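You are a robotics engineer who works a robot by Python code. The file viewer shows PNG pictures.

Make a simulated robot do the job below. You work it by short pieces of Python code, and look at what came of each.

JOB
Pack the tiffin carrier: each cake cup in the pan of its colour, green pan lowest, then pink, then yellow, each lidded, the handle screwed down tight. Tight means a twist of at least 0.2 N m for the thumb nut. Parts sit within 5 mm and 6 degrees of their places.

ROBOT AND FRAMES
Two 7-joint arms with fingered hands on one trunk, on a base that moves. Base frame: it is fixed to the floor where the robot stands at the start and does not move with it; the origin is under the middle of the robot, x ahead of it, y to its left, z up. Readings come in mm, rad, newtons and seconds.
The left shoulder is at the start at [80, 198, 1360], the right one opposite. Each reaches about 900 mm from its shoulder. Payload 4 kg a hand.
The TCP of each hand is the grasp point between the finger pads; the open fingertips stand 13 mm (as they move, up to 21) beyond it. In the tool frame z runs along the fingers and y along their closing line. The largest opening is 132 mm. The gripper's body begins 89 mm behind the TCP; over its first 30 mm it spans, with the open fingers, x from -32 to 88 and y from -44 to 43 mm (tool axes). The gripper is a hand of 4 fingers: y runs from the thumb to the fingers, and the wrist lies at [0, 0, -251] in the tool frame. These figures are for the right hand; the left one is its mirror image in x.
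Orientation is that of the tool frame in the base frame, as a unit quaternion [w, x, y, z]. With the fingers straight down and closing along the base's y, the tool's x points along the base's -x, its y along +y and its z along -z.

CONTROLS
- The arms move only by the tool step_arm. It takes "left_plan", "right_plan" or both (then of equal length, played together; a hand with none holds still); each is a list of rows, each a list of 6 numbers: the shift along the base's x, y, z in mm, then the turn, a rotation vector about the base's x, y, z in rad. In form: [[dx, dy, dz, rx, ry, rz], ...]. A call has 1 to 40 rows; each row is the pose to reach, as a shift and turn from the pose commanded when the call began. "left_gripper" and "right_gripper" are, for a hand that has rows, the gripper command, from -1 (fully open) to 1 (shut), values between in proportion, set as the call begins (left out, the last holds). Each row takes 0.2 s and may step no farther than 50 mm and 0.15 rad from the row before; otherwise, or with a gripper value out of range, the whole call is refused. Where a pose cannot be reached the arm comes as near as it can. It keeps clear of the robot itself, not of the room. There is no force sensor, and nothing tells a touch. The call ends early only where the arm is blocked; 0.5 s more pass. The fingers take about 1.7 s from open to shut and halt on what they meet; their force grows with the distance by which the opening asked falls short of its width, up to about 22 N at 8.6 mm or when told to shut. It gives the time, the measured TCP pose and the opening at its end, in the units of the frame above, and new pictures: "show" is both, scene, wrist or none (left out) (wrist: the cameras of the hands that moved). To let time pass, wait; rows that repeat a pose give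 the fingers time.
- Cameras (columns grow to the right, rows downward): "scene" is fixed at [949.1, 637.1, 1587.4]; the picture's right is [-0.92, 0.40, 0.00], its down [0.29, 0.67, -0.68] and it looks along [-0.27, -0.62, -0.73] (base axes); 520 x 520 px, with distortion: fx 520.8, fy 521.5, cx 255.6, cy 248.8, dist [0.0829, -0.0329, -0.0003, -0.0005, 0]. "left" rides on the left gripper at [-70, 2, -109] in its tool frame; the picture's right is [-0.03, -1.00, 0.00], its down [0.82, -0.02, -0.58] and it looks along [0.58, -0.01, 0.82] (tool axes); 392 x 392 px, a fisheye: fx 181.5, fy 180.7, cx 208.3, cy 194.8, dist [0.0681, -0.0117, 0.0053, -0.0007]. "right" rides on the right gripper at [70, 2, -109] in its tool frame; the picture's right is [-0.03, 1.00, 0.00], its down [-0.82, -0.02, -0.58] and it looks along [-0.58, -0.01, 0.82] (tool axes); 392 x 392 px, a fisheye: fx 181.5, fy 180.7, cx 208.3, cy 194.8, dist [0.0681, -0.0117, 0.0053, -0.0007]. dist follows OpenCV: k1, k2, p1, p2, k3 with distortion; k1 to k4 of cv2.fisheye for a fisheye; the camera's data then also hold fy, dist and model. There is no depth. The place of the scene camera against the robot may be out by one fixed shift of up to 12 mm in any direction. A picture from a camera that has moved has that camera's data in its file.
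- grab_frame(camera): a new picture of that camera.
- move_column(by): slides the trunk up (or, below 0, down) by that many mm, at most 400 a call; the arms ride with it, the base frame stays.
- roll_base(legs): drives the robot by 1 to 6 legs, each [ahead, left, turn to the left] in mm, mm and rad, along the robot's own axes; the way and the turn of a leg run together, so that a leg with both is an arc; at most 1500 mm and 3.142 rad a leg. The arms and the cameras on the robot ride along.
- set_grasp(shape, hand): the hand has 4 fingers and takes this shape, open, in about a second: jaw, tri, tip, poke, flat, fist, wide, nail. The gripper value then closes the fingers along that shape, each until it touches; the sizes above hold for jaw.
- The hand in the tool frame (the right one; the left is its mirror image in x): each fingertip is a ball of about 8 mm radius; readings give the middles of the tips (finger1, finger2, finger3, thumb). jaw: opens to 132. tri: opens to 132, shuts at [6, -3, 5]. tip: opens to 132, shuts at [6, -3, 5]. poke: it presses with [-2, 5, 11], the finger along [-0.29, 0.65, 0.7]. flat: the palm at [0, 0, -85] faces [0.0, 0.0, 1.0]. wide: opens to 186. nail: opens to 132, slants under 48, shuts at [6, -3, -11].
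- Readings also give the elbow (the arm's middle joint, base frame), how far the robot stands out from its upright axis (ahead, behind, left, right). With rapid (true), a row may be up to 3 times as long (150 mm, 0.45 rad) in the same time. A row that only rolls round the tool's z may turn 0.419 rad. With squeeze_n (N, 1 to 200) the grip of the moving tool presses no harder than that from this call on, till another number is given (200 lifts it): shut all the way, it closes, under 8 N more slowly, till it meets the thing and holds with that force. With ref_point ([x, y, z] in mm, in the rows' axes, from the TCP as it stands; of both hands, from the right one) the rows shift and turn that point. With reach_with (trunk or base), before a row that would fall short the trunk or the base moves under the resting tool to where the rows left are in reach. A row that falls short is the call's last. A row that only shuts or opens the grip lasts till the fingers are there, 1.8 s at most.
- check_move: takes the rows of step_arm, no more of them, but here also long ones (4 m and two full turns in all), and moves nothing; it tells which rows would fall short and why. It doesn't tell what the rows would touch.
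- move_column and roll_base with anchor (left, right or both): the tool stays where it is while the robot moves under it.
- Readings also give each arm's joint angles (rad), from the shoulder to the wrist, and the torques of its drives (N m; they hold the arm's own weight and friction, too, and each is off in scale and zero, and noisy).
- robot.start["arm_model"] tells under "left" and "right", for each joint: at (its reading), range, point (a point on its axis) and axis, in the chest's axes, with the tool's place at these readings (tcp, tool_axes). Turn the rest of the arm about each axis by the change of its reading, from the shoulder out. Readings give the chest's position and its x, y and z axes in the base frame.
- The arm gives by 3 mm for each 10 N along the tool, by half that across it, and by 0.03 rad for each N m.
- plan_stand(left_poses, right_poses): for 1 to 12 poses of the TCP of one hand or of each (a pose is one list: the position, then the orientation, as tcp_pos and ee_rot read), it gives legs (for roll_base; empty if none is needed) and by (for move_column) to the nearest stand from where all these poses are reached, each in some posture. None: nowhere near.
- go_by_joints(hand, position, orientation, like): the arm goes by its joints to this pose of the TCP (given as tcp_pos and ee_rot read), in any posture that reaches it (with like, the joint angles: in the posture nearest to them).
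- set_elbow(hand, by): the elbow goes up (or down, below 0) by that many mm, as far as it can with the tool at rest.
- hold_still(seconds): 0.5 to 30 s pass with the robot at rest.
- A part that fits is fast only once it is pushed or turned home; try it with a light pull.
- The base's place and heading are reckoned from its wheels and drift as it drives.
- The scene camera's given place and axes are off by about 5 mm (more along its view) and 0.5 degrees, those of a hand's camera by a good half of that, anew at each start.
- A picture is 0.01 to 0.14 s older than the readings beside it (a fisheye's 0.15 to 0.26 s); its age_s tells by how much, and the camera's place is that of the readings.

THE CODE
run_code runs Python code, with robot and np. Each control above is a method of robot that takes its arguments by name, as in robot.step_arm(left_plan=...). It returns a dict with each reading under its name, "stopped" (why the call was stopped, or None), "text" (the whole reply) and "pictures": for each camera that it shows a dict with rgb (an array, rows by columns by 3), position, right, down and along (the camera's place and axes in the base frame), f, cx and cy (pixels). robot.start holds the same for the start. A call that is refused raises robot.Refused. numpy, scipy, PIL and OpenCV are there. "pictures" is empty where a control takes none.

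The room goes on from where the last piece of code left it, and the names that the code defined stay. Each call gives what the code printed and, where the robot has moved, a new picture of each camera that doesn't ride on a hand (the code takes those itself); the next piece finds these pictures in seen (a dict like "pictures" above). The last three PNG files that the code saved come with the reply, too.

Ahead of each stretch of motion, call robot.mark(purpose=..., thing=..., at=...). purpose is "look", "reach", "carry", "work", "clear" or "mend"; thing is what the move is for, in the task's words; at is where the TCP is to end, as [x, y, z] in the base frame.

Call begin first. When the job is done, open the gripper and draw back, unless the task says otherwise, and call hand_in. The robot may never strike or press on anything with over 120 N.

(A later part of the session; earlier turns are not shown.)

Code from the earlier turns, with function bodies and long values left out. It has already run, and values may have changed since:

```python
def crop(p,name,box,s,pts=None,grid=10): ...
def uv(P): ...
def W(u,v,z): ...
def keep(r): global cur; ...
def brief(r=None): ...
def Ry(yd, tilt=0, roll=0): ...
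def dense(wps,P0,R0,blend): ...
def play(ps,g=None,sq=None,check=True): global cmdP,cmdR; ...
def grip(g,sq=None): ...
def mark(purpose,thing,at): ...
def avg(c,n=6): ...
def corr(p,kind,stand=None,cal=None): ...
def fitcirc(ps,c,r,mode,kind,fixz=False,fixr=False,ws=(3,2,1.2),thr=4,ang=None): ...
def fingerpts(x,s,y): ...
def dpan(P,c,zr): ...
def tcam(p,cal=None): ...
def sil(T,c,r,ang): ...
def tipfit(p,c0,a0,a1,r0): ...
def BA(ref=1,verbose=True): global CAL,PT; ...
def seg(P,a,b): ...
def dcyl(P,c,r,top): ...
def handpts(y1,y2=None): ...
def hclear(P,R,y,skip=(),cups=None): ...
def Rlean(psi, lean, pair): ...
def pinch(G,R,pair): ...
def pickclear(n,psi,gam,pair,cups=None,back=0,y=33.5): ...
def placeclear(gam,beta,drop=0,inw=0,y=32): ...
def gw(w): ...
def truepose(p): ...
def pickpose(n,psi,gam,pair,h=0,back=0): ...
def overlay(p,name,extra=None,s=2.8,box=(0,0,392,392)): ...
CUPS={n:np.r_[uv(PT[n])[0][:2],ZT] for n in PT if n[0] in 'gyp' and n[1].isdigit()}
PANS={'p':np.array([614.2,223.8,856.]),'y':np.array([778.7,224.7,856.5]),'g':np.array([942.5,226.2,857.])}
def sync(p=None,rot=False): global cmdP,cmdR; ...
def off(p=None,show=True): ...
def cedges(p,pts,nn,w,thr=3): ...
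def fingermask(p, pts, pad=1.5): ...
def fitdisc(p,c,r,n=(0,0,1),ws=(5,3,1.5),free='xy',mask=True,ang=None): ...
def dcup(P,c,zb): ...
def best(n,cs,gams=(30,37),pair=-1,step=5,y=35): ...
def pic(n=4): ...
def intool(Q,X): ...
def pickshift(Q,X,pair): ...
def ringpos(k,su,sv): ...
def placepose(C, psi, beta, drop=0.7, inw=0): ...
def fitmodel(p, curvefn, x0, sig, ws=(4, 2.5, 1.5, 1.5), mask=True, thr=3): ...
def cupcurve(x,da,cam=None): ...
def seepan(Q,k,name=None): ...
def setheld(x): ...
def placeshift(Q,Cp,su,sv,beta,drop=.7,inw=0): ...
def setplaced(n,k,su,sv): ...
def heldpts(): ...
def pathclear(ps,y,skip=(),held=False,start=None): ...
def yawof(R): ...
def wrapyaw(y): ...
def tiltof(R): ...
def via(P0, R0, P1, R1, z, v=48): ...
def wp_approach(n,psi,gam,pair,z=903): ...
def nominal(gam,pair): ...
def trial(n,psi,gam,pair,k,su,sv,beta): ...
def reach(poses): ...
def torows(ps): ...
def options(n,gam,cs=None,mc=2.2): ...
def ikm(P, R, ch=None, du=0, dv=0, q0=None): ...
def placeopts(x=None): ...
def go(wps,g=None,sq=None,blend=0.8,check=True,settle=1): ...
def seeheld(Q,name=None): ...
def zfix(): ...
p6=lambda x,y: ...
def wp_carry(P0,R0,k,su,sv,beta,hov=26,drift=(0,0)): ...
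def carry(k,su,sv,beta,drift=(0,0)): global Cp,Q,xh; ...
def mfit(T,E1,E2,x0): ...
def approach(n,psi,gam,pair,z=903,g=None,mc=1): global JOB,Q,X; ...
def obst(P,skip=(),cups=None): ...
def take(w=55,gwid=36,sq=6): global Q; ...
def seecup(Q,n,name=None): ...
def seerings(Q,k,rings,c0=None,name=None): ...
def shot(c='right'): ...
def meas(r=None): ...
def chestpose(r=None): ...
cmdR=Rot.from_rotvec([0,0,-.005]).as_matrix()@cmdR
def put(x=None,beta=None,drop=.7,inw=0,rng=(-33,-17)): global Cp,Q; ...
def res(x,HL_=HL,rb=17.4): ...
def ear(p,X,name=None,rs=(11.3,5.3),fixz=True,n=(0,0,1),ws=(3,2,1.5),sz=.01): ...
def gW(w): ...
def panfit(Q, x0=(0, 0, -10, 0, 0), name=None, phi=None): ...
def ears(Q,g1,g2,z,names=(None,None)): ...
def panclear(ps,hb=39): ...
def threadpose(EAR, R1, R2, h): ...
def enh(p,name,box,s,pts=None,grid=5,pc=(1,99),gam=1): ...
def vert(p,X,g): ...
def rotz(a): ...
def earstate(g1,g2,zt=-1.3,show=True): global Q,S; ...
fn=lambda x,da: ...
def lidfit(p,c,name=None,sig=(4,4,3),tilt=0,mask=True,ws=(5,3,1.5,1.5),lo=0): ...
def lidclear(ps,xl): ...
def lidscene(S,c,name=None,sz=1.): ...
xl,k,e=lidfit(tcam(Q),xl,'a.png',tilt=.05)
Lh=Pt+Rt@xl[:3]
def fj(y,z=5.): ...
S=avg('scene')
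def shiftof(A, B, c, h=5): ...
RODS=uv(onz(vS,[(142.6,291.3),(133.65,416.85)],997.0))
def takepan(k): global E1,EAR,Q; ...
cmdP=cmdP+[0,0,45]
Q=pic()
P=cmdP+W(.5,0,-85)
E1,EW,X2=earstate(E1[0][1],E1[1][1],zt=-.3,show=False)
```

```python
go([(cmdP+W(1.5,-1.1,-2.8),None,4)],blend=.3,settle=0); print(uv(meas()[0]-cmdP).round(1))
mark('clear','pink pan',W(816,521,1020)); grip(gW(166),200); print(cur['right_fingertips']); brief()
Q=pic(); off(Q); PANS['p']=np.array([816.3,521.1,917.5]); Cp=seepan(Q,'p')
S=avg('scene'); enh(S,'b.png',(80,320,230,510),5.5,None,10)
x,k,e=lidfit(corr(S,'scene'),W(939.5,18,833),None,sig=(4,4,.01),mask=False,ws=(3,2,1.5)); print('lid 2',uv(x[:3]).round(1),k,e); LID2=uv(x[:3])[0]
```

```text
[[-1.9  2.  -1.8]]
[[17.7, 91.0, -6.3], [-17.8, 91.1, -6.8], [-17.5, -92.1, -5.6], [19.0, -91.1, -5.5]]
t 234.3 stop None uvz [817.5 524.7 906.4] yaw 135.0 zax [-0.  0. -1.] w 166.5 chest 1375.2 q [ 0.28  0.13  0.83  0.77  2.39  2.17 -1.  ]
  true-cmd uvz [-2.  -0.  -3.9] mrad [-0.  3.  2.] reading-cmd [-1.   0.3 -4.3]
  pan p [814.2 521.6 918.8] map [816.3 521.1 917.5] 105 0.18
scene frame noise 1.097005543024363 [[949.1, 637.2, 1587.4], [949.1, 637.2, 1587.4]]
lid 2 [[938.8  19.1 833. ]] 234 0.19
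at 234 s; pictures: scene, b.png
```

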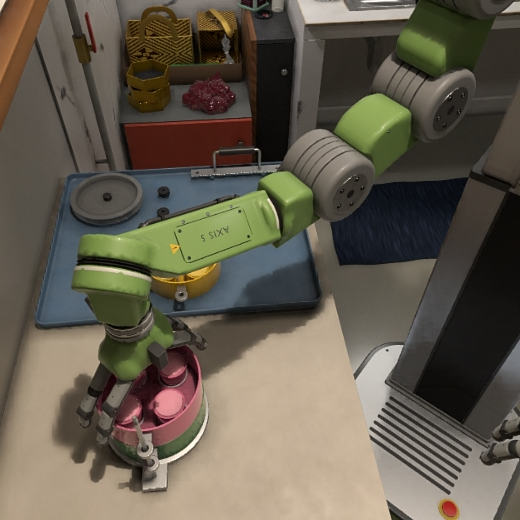

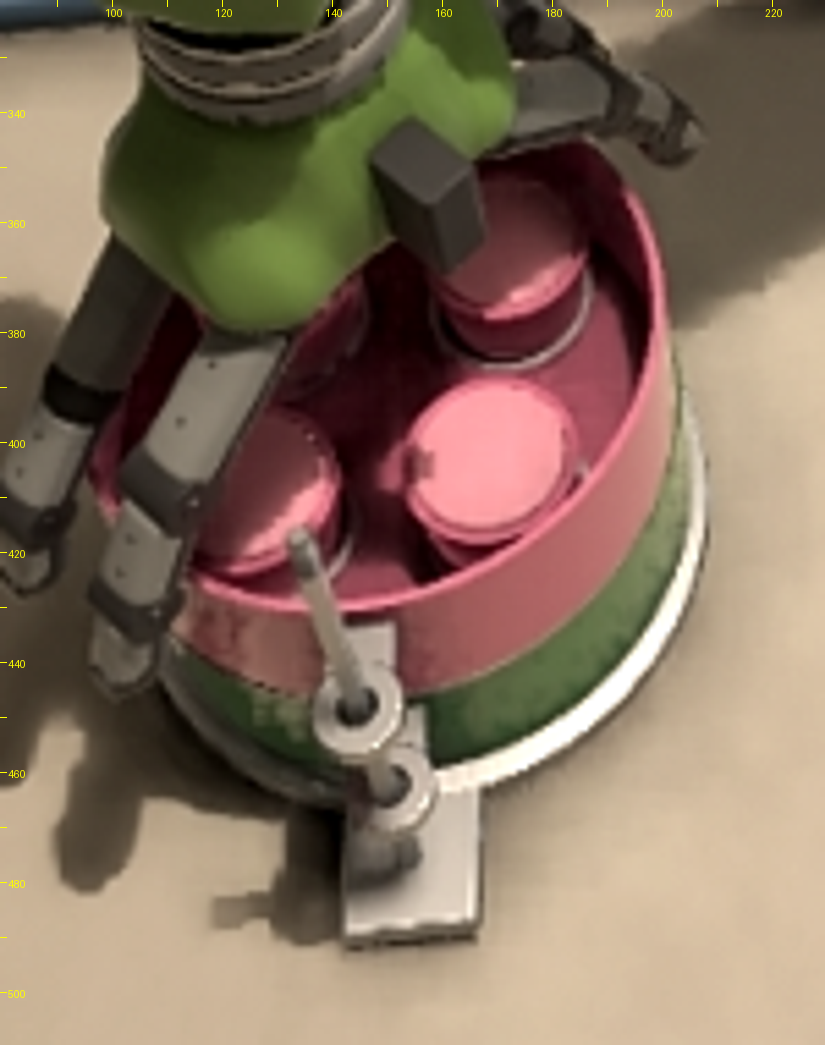

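```python
PANS['p']=np.array([815.8,521.4,918.8])
for n,(su,sv) in zip([n for n in CUPS if n[0]=='p'],((1,1),(-1,1),(-1,-1),(1,-1))): setplaced(n,'p',su,sv)
def tolid(L,ch):
    global cmdP,Q,xl
    R=Ry(135); Ph=W(*L)+W(1.5,-.5,24)-R@np.array([18.3,0,0]); by=float(np.clip(ch-cur['chest position'][2],-90,0)); by=0. if by>-8 else by
    mark('reach','lid',Ph-[0,0,22])
    go([(np.r_[cmdP[:2],cmdP[2]+45],None,30)],blend=.4,settle=0) if cur['right_gripper_width']>100 else None
    w=([(np.r_[cmdP[:2],1026],None,40)] if cmdP[2]<1026 else [])+[(W(870,390,1024),R,48),(Ph-[0,0,by]+W(-5,60,15),R,48),(Ph-[0,0,by],R,35)]
    go(w,g=gW(29),sq=200,blend=.9,settle=0 if by else 1)
    if by: keep(robot.move_column(by=by)); cmdP=cmdP+[0,0,by]
    brief(); Q=pic(6); off(Q); Pt,Rt=truepose(Q); xl,k,e=lidfit(tcam(Q),Rt.T@(W(*L)+W(1.5,-.5,0)-Pt),'a.png'); print('lid in tool',xl.round(2),k,e,uv(Pt+Rt@xl[:3]).round(1))
tolid(LID2,1312)
```

```text
t 240.5 stop None uvz [929.3  35.3 854.4] yaw 135.0 zax [-0.  0. -1.] w 29.2 chest 1312.4 q [ 1.24  0.71  0.47  0.35  2.55  1.86 -1.8 ]
  true-cmd uvz [ 0.1  1.5 -1.9] mrad [ 1.  3. -0.] reading-cmd [-0.   0.7 -2.6]
lid in tool [20.52  1.2  22.08  0.   -0.  ] 148 0.2 [[941.1  17.7 833. ]]
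at 240 s; pictures: scene, a.png
```

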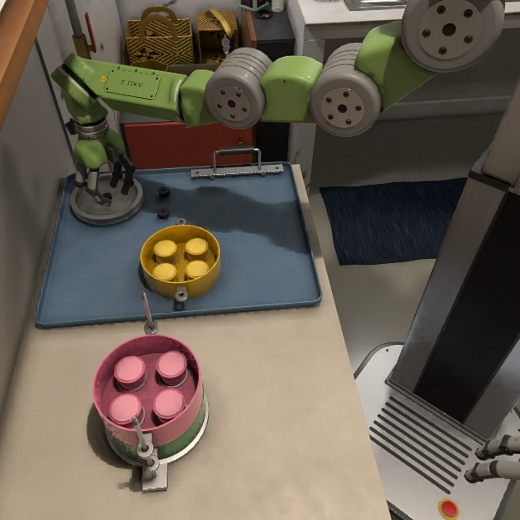

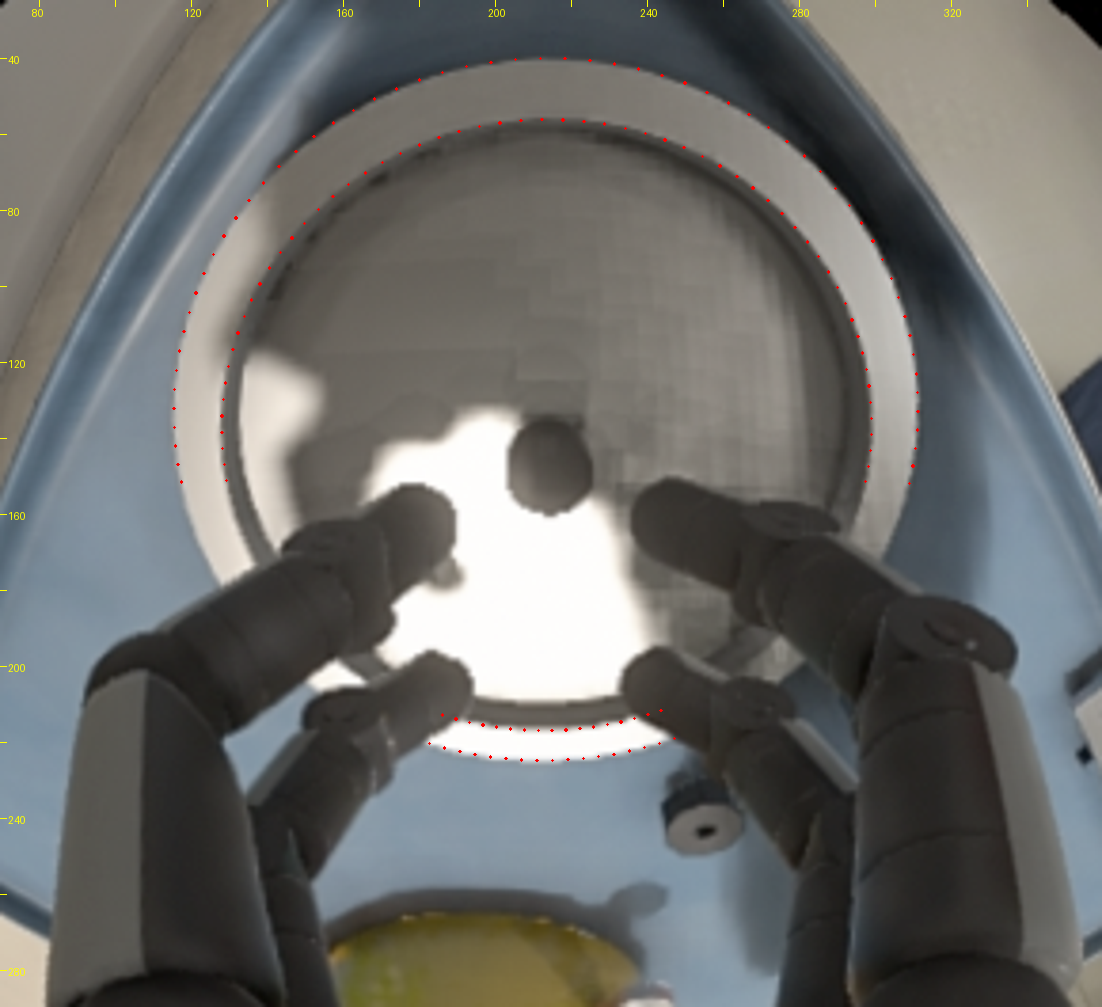

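```python
def rimscene(k,z):
    S=avg('scene'); vs=corr(S,'scene'); c=W(816,521,z); x,Es,e=fitcirc([vs],c,73.4,'lum','ridge',fixz=True,fixr=True); print('rim by scene',uv(x[:3]).round(1),len(Es[0]),round(e,2)); return x[:3],S
RIM,Sp=rimscene('p',918.8)
def takelid():
    global Q,xl
    tgt=cmdP+cmdR@np.array([xl[0]-17.6,xl[1],xl[2]+10.8-13+1.0])
    go([(tgt,None,9)],blend=.4); Q=pic(); off(Q); xl,k,e=lidfit(tcam(Q),[18,0,1.8],None); print('lid in tool',xl.round(2),k,e)
    assert abs(xl[0]-18.2)<2.5 and abs(xl[1])<4 and -1<xl[2]<3.3
    grip(1,200); print(cur['right_fingertips']); tp=np.array(cur['right_fingertips']); assert 24<tp[0,1]-tp[3,1]<34
def carrylid(RIM):
    global Q,xl,S
    R=Ry(135); Pc=RIM+[0,0,2.5+17+3]-R@(xl[:3]+[1,0,0])+W(-.3,-.8,0); mark('carry','lid',Pc-[0,0,17])
    w=[(cmdP+[0,0,18],None,12),(cmdP+W(-4,30,70),None,30),(W(880,330,1032),R,46),(np.r_[Pc[:2],1032],R,44),(Pc+[0,0,20],R,36),(Pc,R,20)]
    ps=dense(w,cmdP,cmdR,1.); print(len(ps),lidclear(ps,xl),pathclear(ps,14,('lids',))[0]); assert lidclear(ps,xl)>10
    go(w,blend=1.); brief(); print(cur['right_fingertips'])
    Q=pic(6); off(Q); xl,k,e=lidfit(tcam(Q),xl,'a.png',tilt=.05); Pt,Rt=truepose(Q); Lh=Pt+Rt@xl[:3]; print('lid in tool',xl.round(3),k,e,'by hand',uv(Lh).round(1))
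    S=avg('scene'); x,k,e,cv=lidscene(S,Lh,sz=.01); print('lid by scene',uv(x).round(1),k,e,'offset',uv(x-RIM).round(1)); enh(S,'c.png',(75,300,225,490),5.5,cv,10)
    vq=corr(Q,'hand'); x1,k,e=ear(vq,RIM+W(0,-93.3,-9.4)+(Lh-x)*[1,1,0],'b.png',rs=(10.8,4.7)); print('ear1',uv(x1[:3]).round(1),k,e,'offset',uv(Lh-x1[:3]-W(0,93.3,0)).round(1))
takelid(); carrylid(RIM)
```

```text
scene frame noise 1.0941428757890899 [[949.1, 637.2, 1587.4], [949.1, 637.2, 1587.4]]
rim by scene [[817.2 521.6 918.8]] 72 0.1
  true-cmd uvz [ 0.5  1.2 -1.8] mrad [ 0.  1. -1.] reading-cmd [ 1.7  0.3 -1. ]
lid in tool [17.59  0.02  2.94  0.   -0.  ] 154 0.2
[[17.6, 15.9, 5.5], [-17.8, 13.7, 5.2], [-17.4, -14.2, 4.8], [18.5, -14.9, 6.4]]
19 13.9 (19.4, 'floor', 0)
t 247.4 stop None uvz [806.  538.6 941.1] yaw 135.0 zax [-0.  0. -1.] w 0.0 chest 1319.4 q [ 0.24  0.08  1.17  0.64  2.22  2.42 -1.14]
[[16.9, 4.9, 4.3], [-18.0, 5.3, 4.9], [-18.0, -4.0, 5.1], [19.8, -3.5, 4.0]]
  true-cmd uvz [-0.1  2.4 -3.6] mrad [1. 2. 2.] reading-cmd [ 0.3  1.7 -3.1]
lid in tool [17.35 -1.37  2.98 -0.02  0.01] 40 0.38 by hand [[816.9 525.  937.6]]
scene frame noise 1.094591127905007 [[949.1, 637.2, 1587.4], [949.1, 637.2, 1587.4]]
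lid by scene [[818.  526.7 937.6]] 107 0.53 offset [[ 0.8  5.1 18.8]]
ear1 [[816.8 427.8 909.4]] 54 0.22 offset [[ 0.1  3.9 28.2]]
at 247 s; pictures: scene, a.png, c.png, b.png
```

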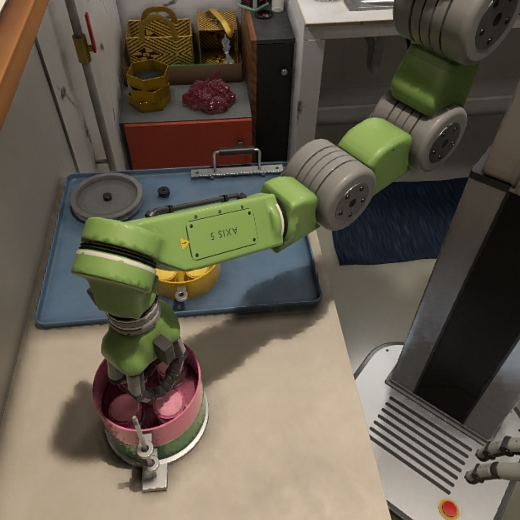

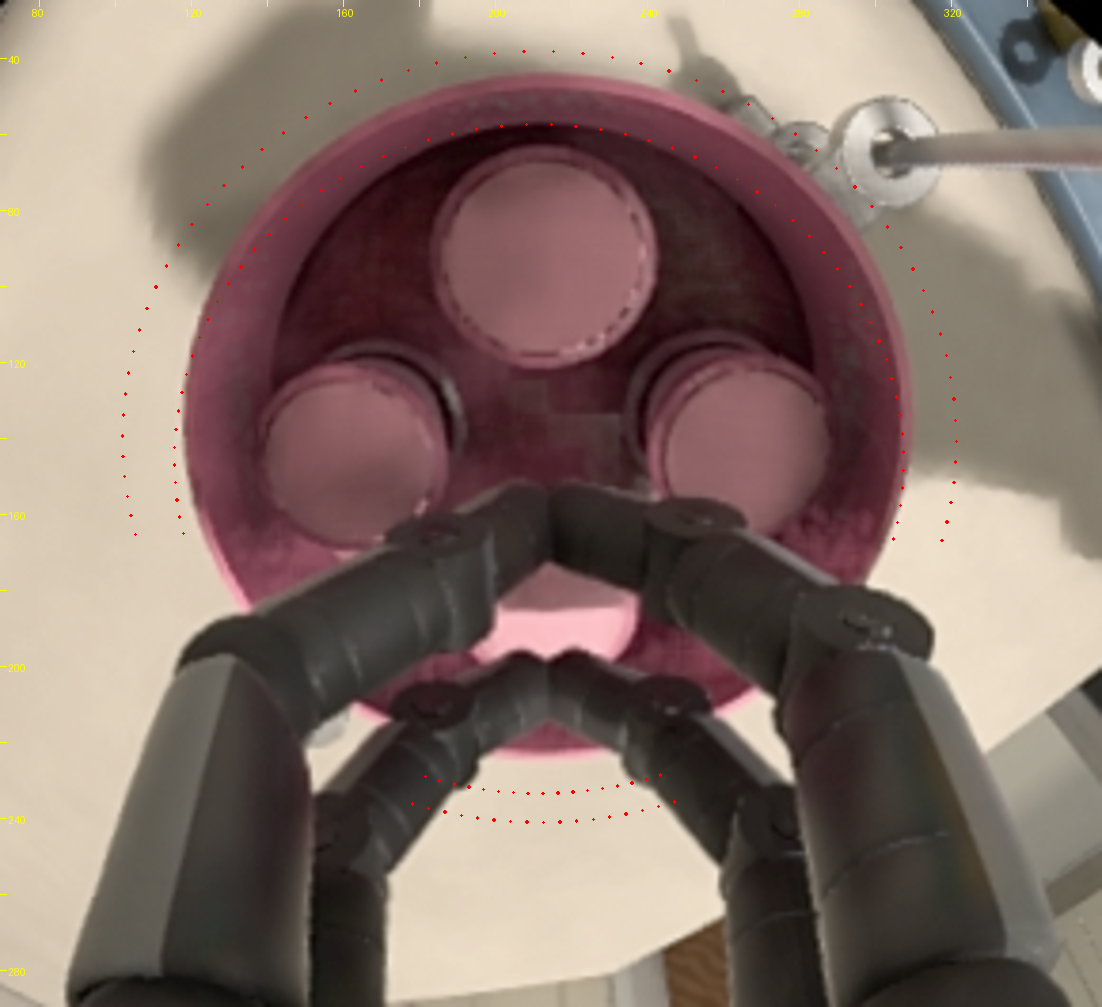

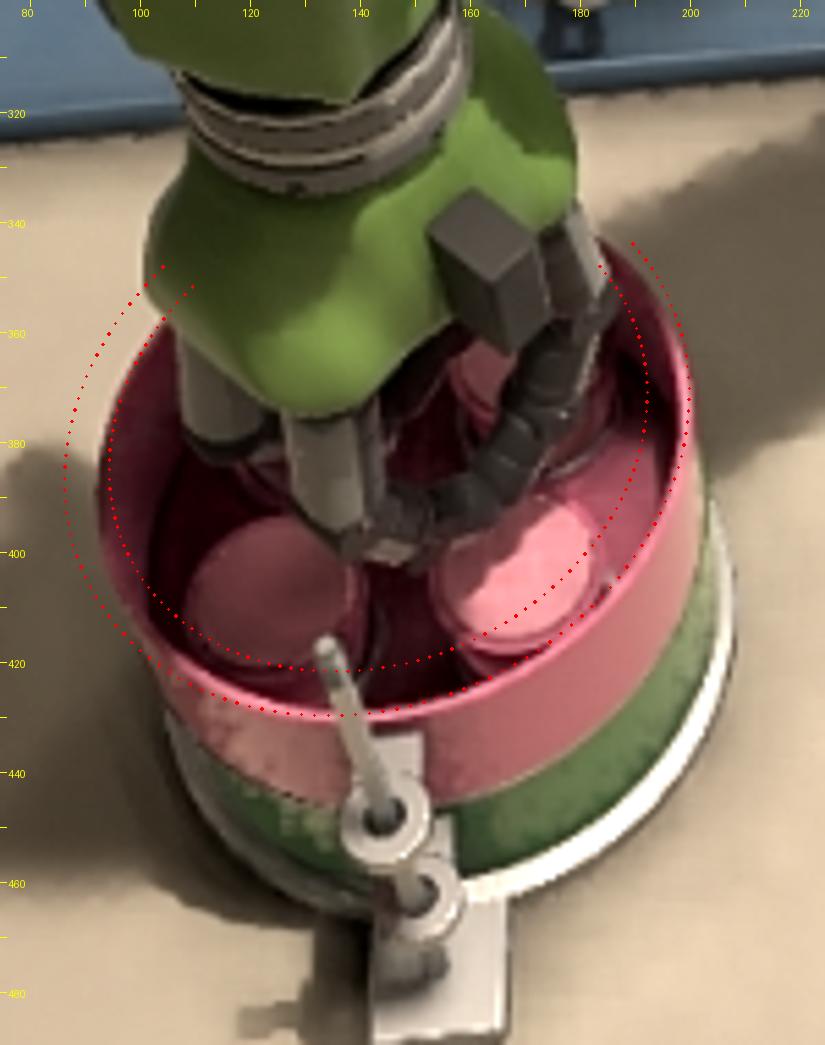

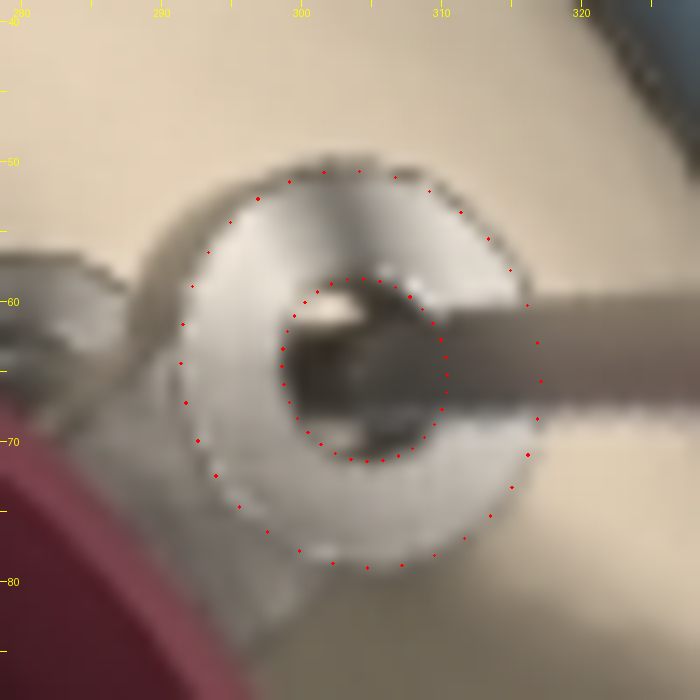

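```python
S=avg('scene'); enh(S,'a.png',(55,155,175,245),9,None,5); enh(Sp,'b.png',(55,155,175,245),9,None,5)
x,k,e=lidfit(corr(S,'scene'),W(938.8,19,833),None,sig=(4,4,.01),mask=False,ws=(4,3,2,1.5)); print('lid 2',uv(x[:3]).round(1),k,e)
crop(S,'c.png',(0,0,520,520),2,None,0)
```

```text
scene frame noise 1.0949184696910665 [[949.1, 637.2, 1587.4], [949.1, 637.2, 1587.4]]
lid 2 [[938.7  19.  833. ]] 219 0.18
at 247 s; pictures: a.png, b.png, c.png
```

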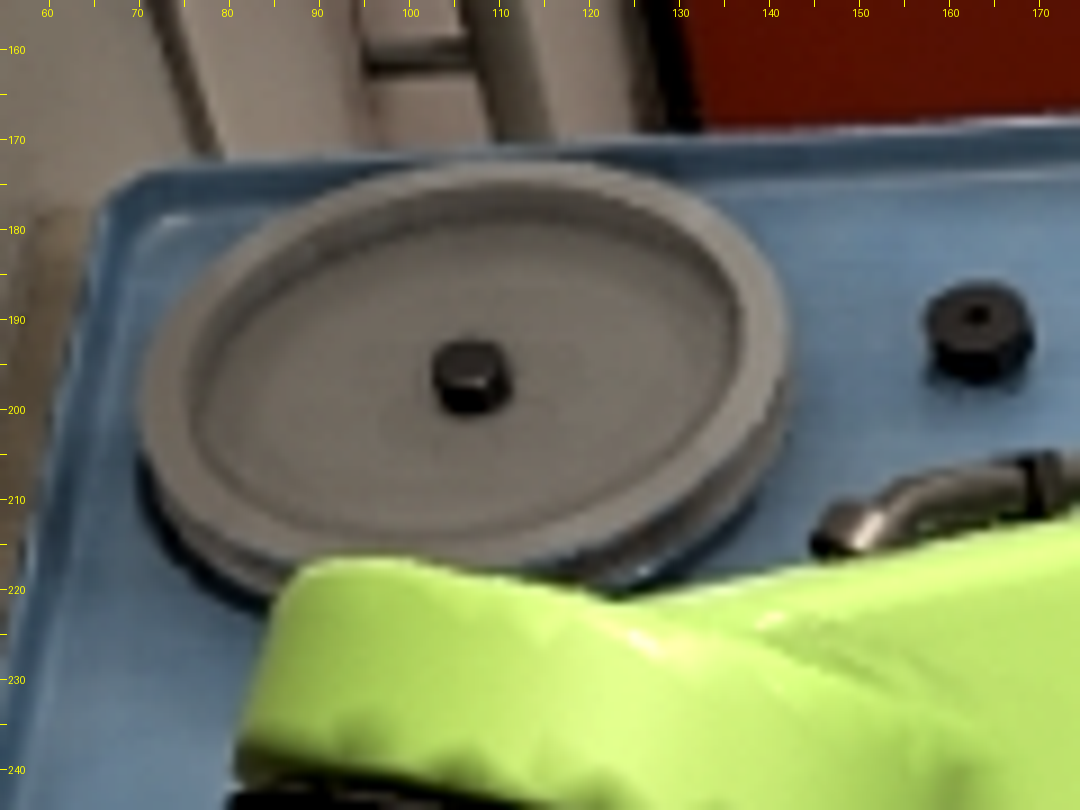

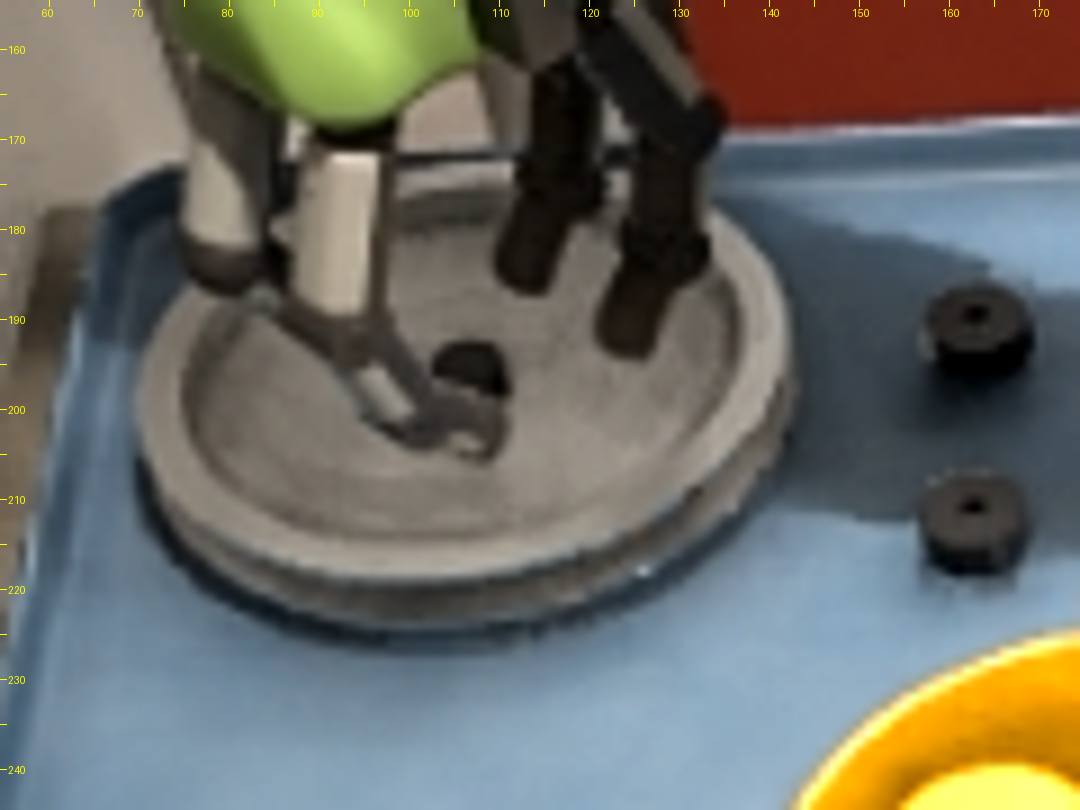

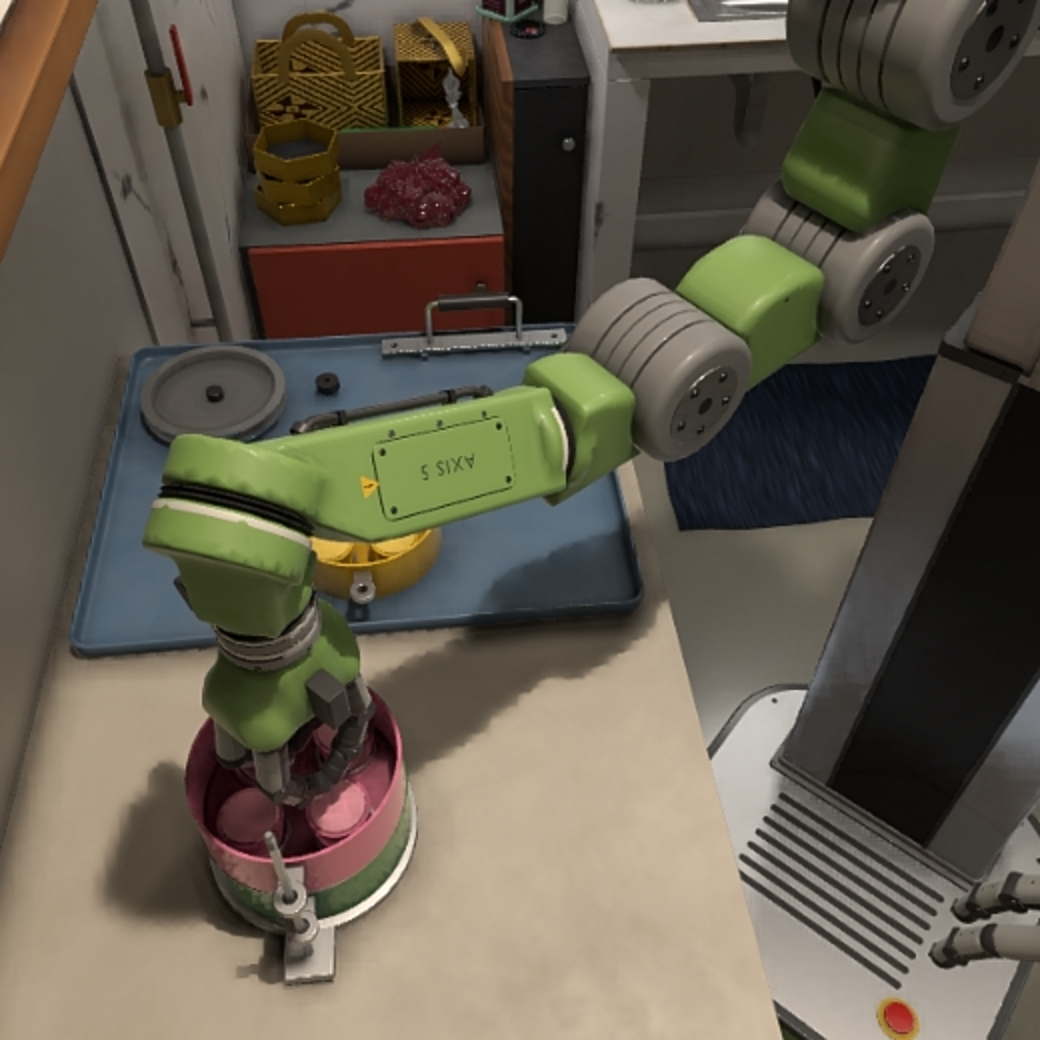

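```python
def tolid(L,ch,purpose='reach'):
    global cmdP,Q,xl
    R=Ry(135); Ph=W(*L)+W(2,-2.2,24)-R@np.array([18.,0,0]); by=float(np.clip(ch-cur['chest position'][2],-90,0)); by=0. if by>-12 else by
    mark(purpose,'lid',Ph-[0,0,22])
    if cur['right_gripper_width']>100: go([(np.r_[cmdP[:2],max(cmdP[2]+40,1020)],None,30)],blend=.4,settle=0)
    w=([(np.r_[cmdP[:2],1026],None,40)] if cmdP[2]<1015 else [])+[(W(870,390,1024),R,48),(Ph-[0,0,by]+W(-5,60,20),R,48),(Ph-[0,0,by],R,35)]
    go(w,g=gW(29),sq=200,blend=.9,settle=0 if by else 1)
    if by: keep(robot.move_column(by=by)); cmdP=cmdP+[0,0,by]
    brief(); Q=pic(6); off(Q); Pt,Rt=truepose(Q); xl,k,e=lidfit(tcam(Q),Rt.T@(W(*L)+W(1.5,-.5,0)-Pt),'a.png'); print('lid in tool',xl.round(2),k,e,uv(Pt+Rt@xl[:3]).round(1))
tolid(LID2,1312,'mend')
def takelid():
    global Q,xl
    tgt=cmdP+cmdR@np.array([xl[0]-18.3,xl[1],xl[2]+10.8-13+2.4])
    go([(tgt,None,9)],blend=.4); Q=pic(); off(Q); xl,k,e=lidfit(tcam(Q),[18,0,1.5],None); print('lid in tool',xl.round(2),k,e,cur['right_fingertips'])
    assert abs(xl[0]-18.2)<2.5 and abs(xl[1])<4 and -1.5<xl[2]<2.8
    play([(cmdP,cmdR)]*5,1,200,False); print(cur['right_fingertips']); tp=np.array(cur['right_fingertips']); assert 24<tp[0,1]-tp[3,1]<32 and tp[1,1]-tp[2,1]<18
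    mark('carry','lid',RIM); go([(cmdP+[0,0,18],None,8)],blend=.5,settle=0); tp=np.array(cur['right_fingertips']); print(tp.tolist())
    Q=pic(); xl,k,e=lidfit(tcam(Q),xl,'b.png',tilt=.05); print('lid in tool',xl.round(3),k,e); assert tp[0,1]-tp[3,1]>22
takelid()
```

```text
t 251.2 stop None uvz [931.4  32.5 855.7] yaw 134.9 zax [-0.  0. -1.] w 29.3 chest 1320.0 q [ 1.24  0.75  0.45  0.29  2.58  1.8  -1.77]
  true-cmd uvz [-0.2 -0.7 -1.5] mrad [2. 6. 2.] reading-cmd [ 1.4 -0.1 -1.3]
lid in tool [17.39 -0.85 22.8   0.    0.  ] 151 0.2 [[940.7  17.3 832.6]]
  true-cmd uvz [1.6 0.8 1.5] mrad [-2.  1.  0.] reading-cmd [ 0.7 -1.2  0.8]
lid in tool [18.41  0.82  2.83  0.   -0.  ] 154 0.19 [[18.0, 22.1, 4.9], [-18.6, 22.0, 4.9], [-18.4, -21.0, 5.4], [18.1, -23.7, 5.1]]
Traceback (most recent call last):
  File "code163", line 20, in <module>
    takelid()
    ~~~~~~~^^
  File "code163", line 16, in takelid
    assert abs(xl[0]-18.2)<2.5 and abs(xl[1])<4 and -1.5<xl[2]<2.8
           ^^^^^^^^^^^^^^^^^^^^^^^^^^^^^^^^^^^^^^^^^^^^^^^^^^^^^^^
AssertionError
at 252 s; pictures: scene, a.png
```

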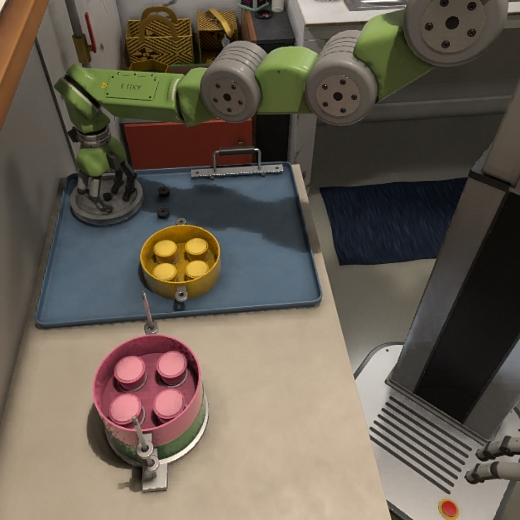

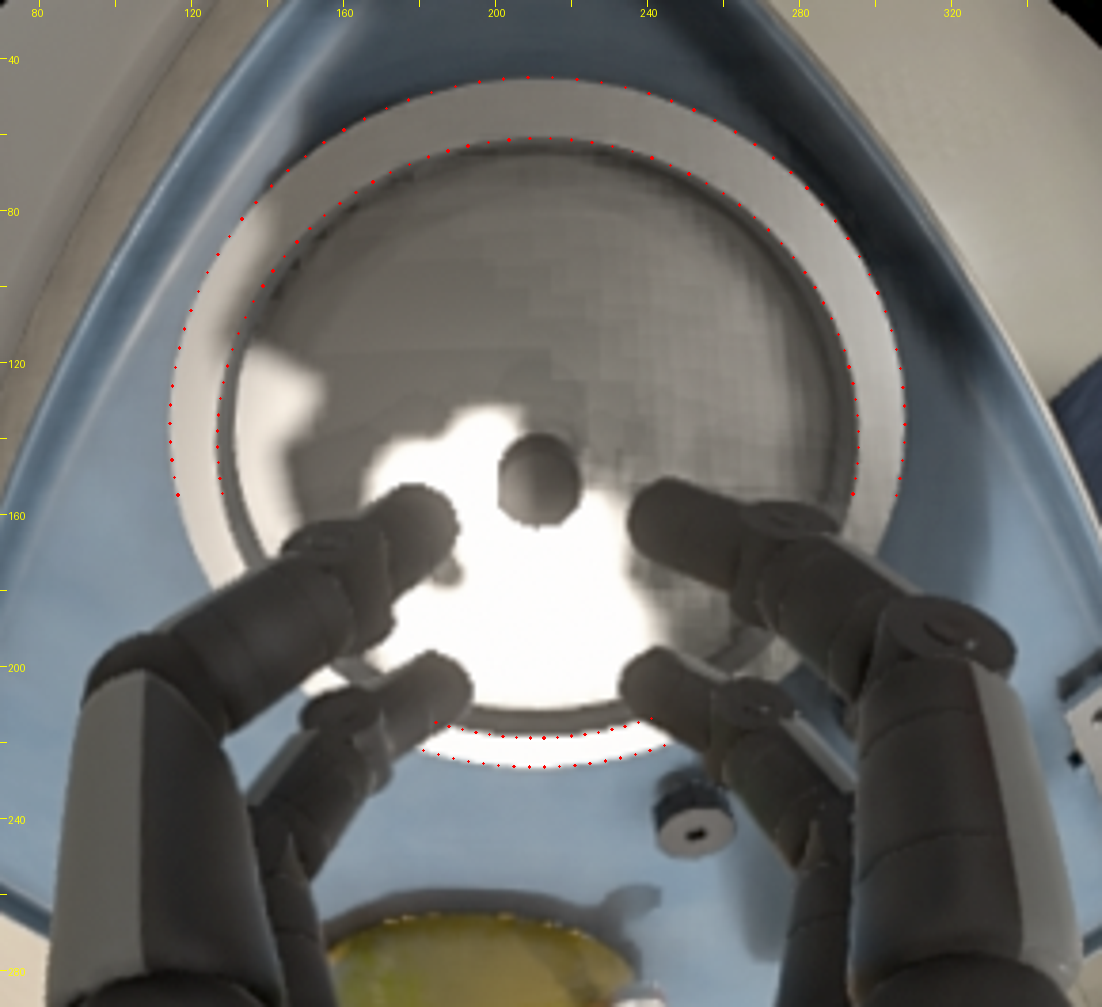

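```python
def pinchlid():
    global Q,xl
    tp=np.array(cur['right_fingertips']); print(tp.tolist()); assert 24<tp[0,1]-tp[3,1]<32 and tp[1,1]-tp[2,1]<18
    mark('carry','lid',RIM); go([(cmdP+[0,0,19],None,7)],blend=.5,settle=0); tp=np.array(cur['right_fingertips']); print(tp.tolist())
    Q=pic(); xl,k,e=lidfit(tcam(Q),xl,'b.png',tilt=.05); print('lid in tool',xl.round(3),k,e); assert tp[0,1]-tp[3,1]>22
play([(cmdP+[0,0,1.5],cmdR)]*6,1,200,False); pinchlid()
```

```text
[[18.1, 17.8, 5.0], [-18.1, 7.2, 5.2], [-18.0, -6.8, 5.4], [19.0, -15.5, 5.4]]
Traceback (most recent call last):
  File "code164", line 7, in <module>
    play([(cmdP+[0,0,1.5],cmdR)]*6,1,200,False); pinchlid()
                                                 ~~~~~~~~^^
  File "code164", line 4, in pinchlid
    tp=np.array(cur['right_fingertips']); print(tp.tolist()); assert 24<tp[0,1]-tp[3,1]<32 and tp[1,1]-tp[2,1]<18
                                                                     ^^^^^^^^^^^^^^^^^^^^^^^^^^^^^^^^^^^^^^^^^^^^
AssertionError
at 254 s; pictures: scene
```

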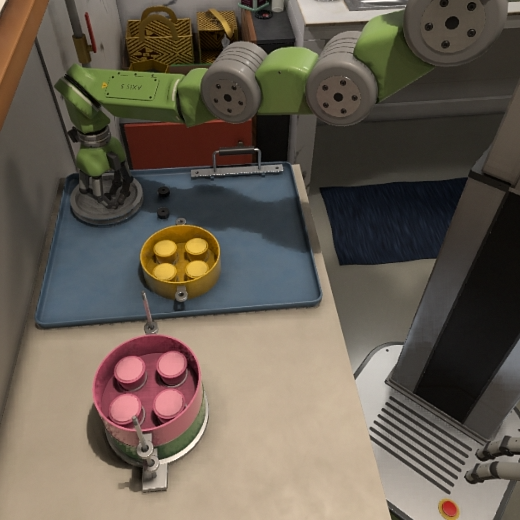

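```python
keep(robot.hold_still(seconds=0.5)); print(cur['right_fingertips'],cur['right_gripper_width'],uv(meas()[0]-cmdP).round(1))
Q=pic(); xl,k,e=lidfit(tcam(Q),xl,None,tilt=.05); print('lid in tool',xl.round(3),k,e); enh(Q,'a.png',(170,125,260,225),10,None,5,(0,90),.7)
```

```text
[[17.7, 14.8, 4.1], [-18.5, 4.4, 4.3], [-17.8, -4.8, 4.2], [18.1, -11.8, 3.5]] 8.6 [[ 1.3  0.9 -1.6]]
lid in tool [18.78  1.57  2.15  0.   -0.01] 148 0.19
at 254 s; pictures: scene, a.png
```

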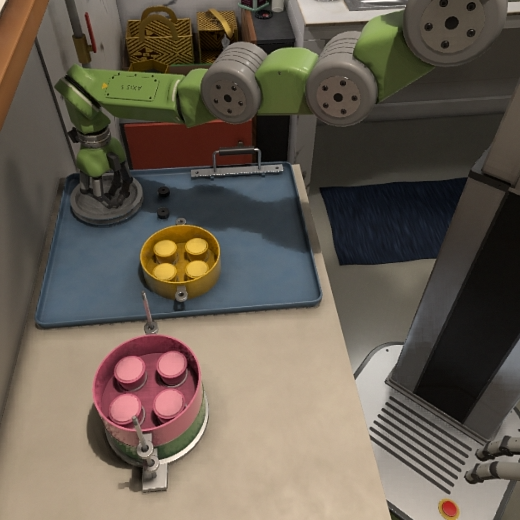

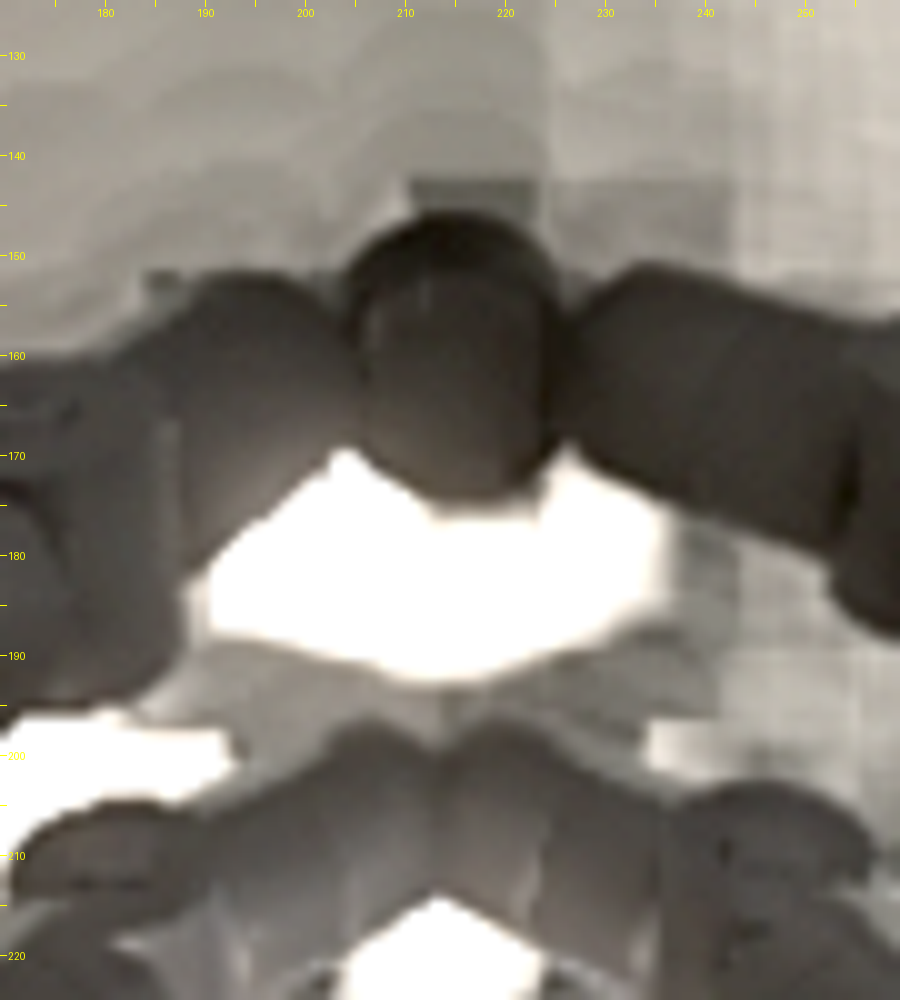

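```python
pinchlid(); assert abs(xl[2]-2.5)<2 and abs(xl[3:]).max()<.05
def carrylid(RIM):
    global Q,xl,S,Lh
    R=Ry(135); Pc=RIM+[0,0,2.5+17+3]-R@(xl[:3]+[.5,0,0])+W(-.6,-1.6,0); mark('carry','lid',Pc-[0,0,17])
    w=[(cmdP+W(-4,30,50),None,28),(W(880,330,1032),R,46),(np.r_[Pc[:2],1032],R,44)]+([(Pc+[0,0,20],R,36)] if Pc[2]<990 else [])+[(Pc,R,20)]
    ps=dense(w,cmdP,cmdR,1.); print(len(ps),lidclear(ps,xl),pathclear(ps,14,('lids',))[0]); assert lidclear(ps,xl)>10
    go(w,blend=1.); brief(); print(cur['right_fingertips'])
    Q=pic(6); off(Q); xl,k,e=lidfit(tcam(Q),xl,'a.png',tilt=.05); Pt,Rt=truepose(Q); Lh=Pt+Rt@xl[:3]; print('lid in tool',xl.round(3),k,e,'by hand',uv(Lh).round(1))
    S=avg('scene'); x,k,e,cv=lidscene(S,Lh,sz=.01); print('lid by scene',uv(x).round(1),k,e,'offset',uv(x-RIM).round(1)); enh(S,'c.png',(75,300,225,490),5.5,cv,10)
    vq=corr(Q,'hand'); x1,k,e=ear(vq,RIM+W(0,-93.3,-9.4)+(Lh-x)*[1,1,0],'b.png',rs=(10.8,4.7)); print('ear1',uv(x1[:3]).round(1),k,e,'offset',uv(Lh-x1[:3]-W(0,93.3,0)).round(1))
carrylid(RIM)
```

```text
[[17.7, 14.8, 4.1], [-18.5, 4.4, 4.3], [-17.8, -4.8, 4.2], [18.1, -11.8, 3.5]]
[[17.7, 14.8, 4.1], [-18.5, 4.4, 4.3], [-17.8, -4.8, 4.2], [18.1, -11.8, 3.5]]
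lid in tool [18.79  1.51  2.22 -0.   -0.  ] 148 0.2
18 13.5 (21.5, 'rods', 11)
t 259.9 stop None uvz [805.2 539.4 940.4] yaw 135.0 zax [ 0.  0. -1.] w 8.6 chest 1321.8 q [ 0.24  0.07  1.19  0.62  2.24  2.39 -1.12]
[[17.7, 14.8, 4.1], [-18.5, 4.4, 4.3], [-17.8, -4.8, 4.2], [18.1, -11.8, 3.5]]
  true-cmd uvz [-0.4  1.6 -3.3] mrad [-1.  1. -1.] reading-cmd [-0.8  1.8 -3.1]
lid in tool [19.06  1.79  2.66  0.01 -0.01] 136 0.23 by hand [[815.8 521.6 937.5]]
scene frame noise 1.0958939735763245 [[949.1, 637.2, 1587.4], [949.1, 637.2, 1587.4]]
lid by scene [[816.9 520.9 937.5]] 200 0.34 offset [[-0.4 -0.7 18.7]]
ear1 [[816.9 428.2 909.4]] 46 0.35 offset [[-1.   0.  28.1]]
at 260 s; pictures: scene, a.png, c.png, b.png
```

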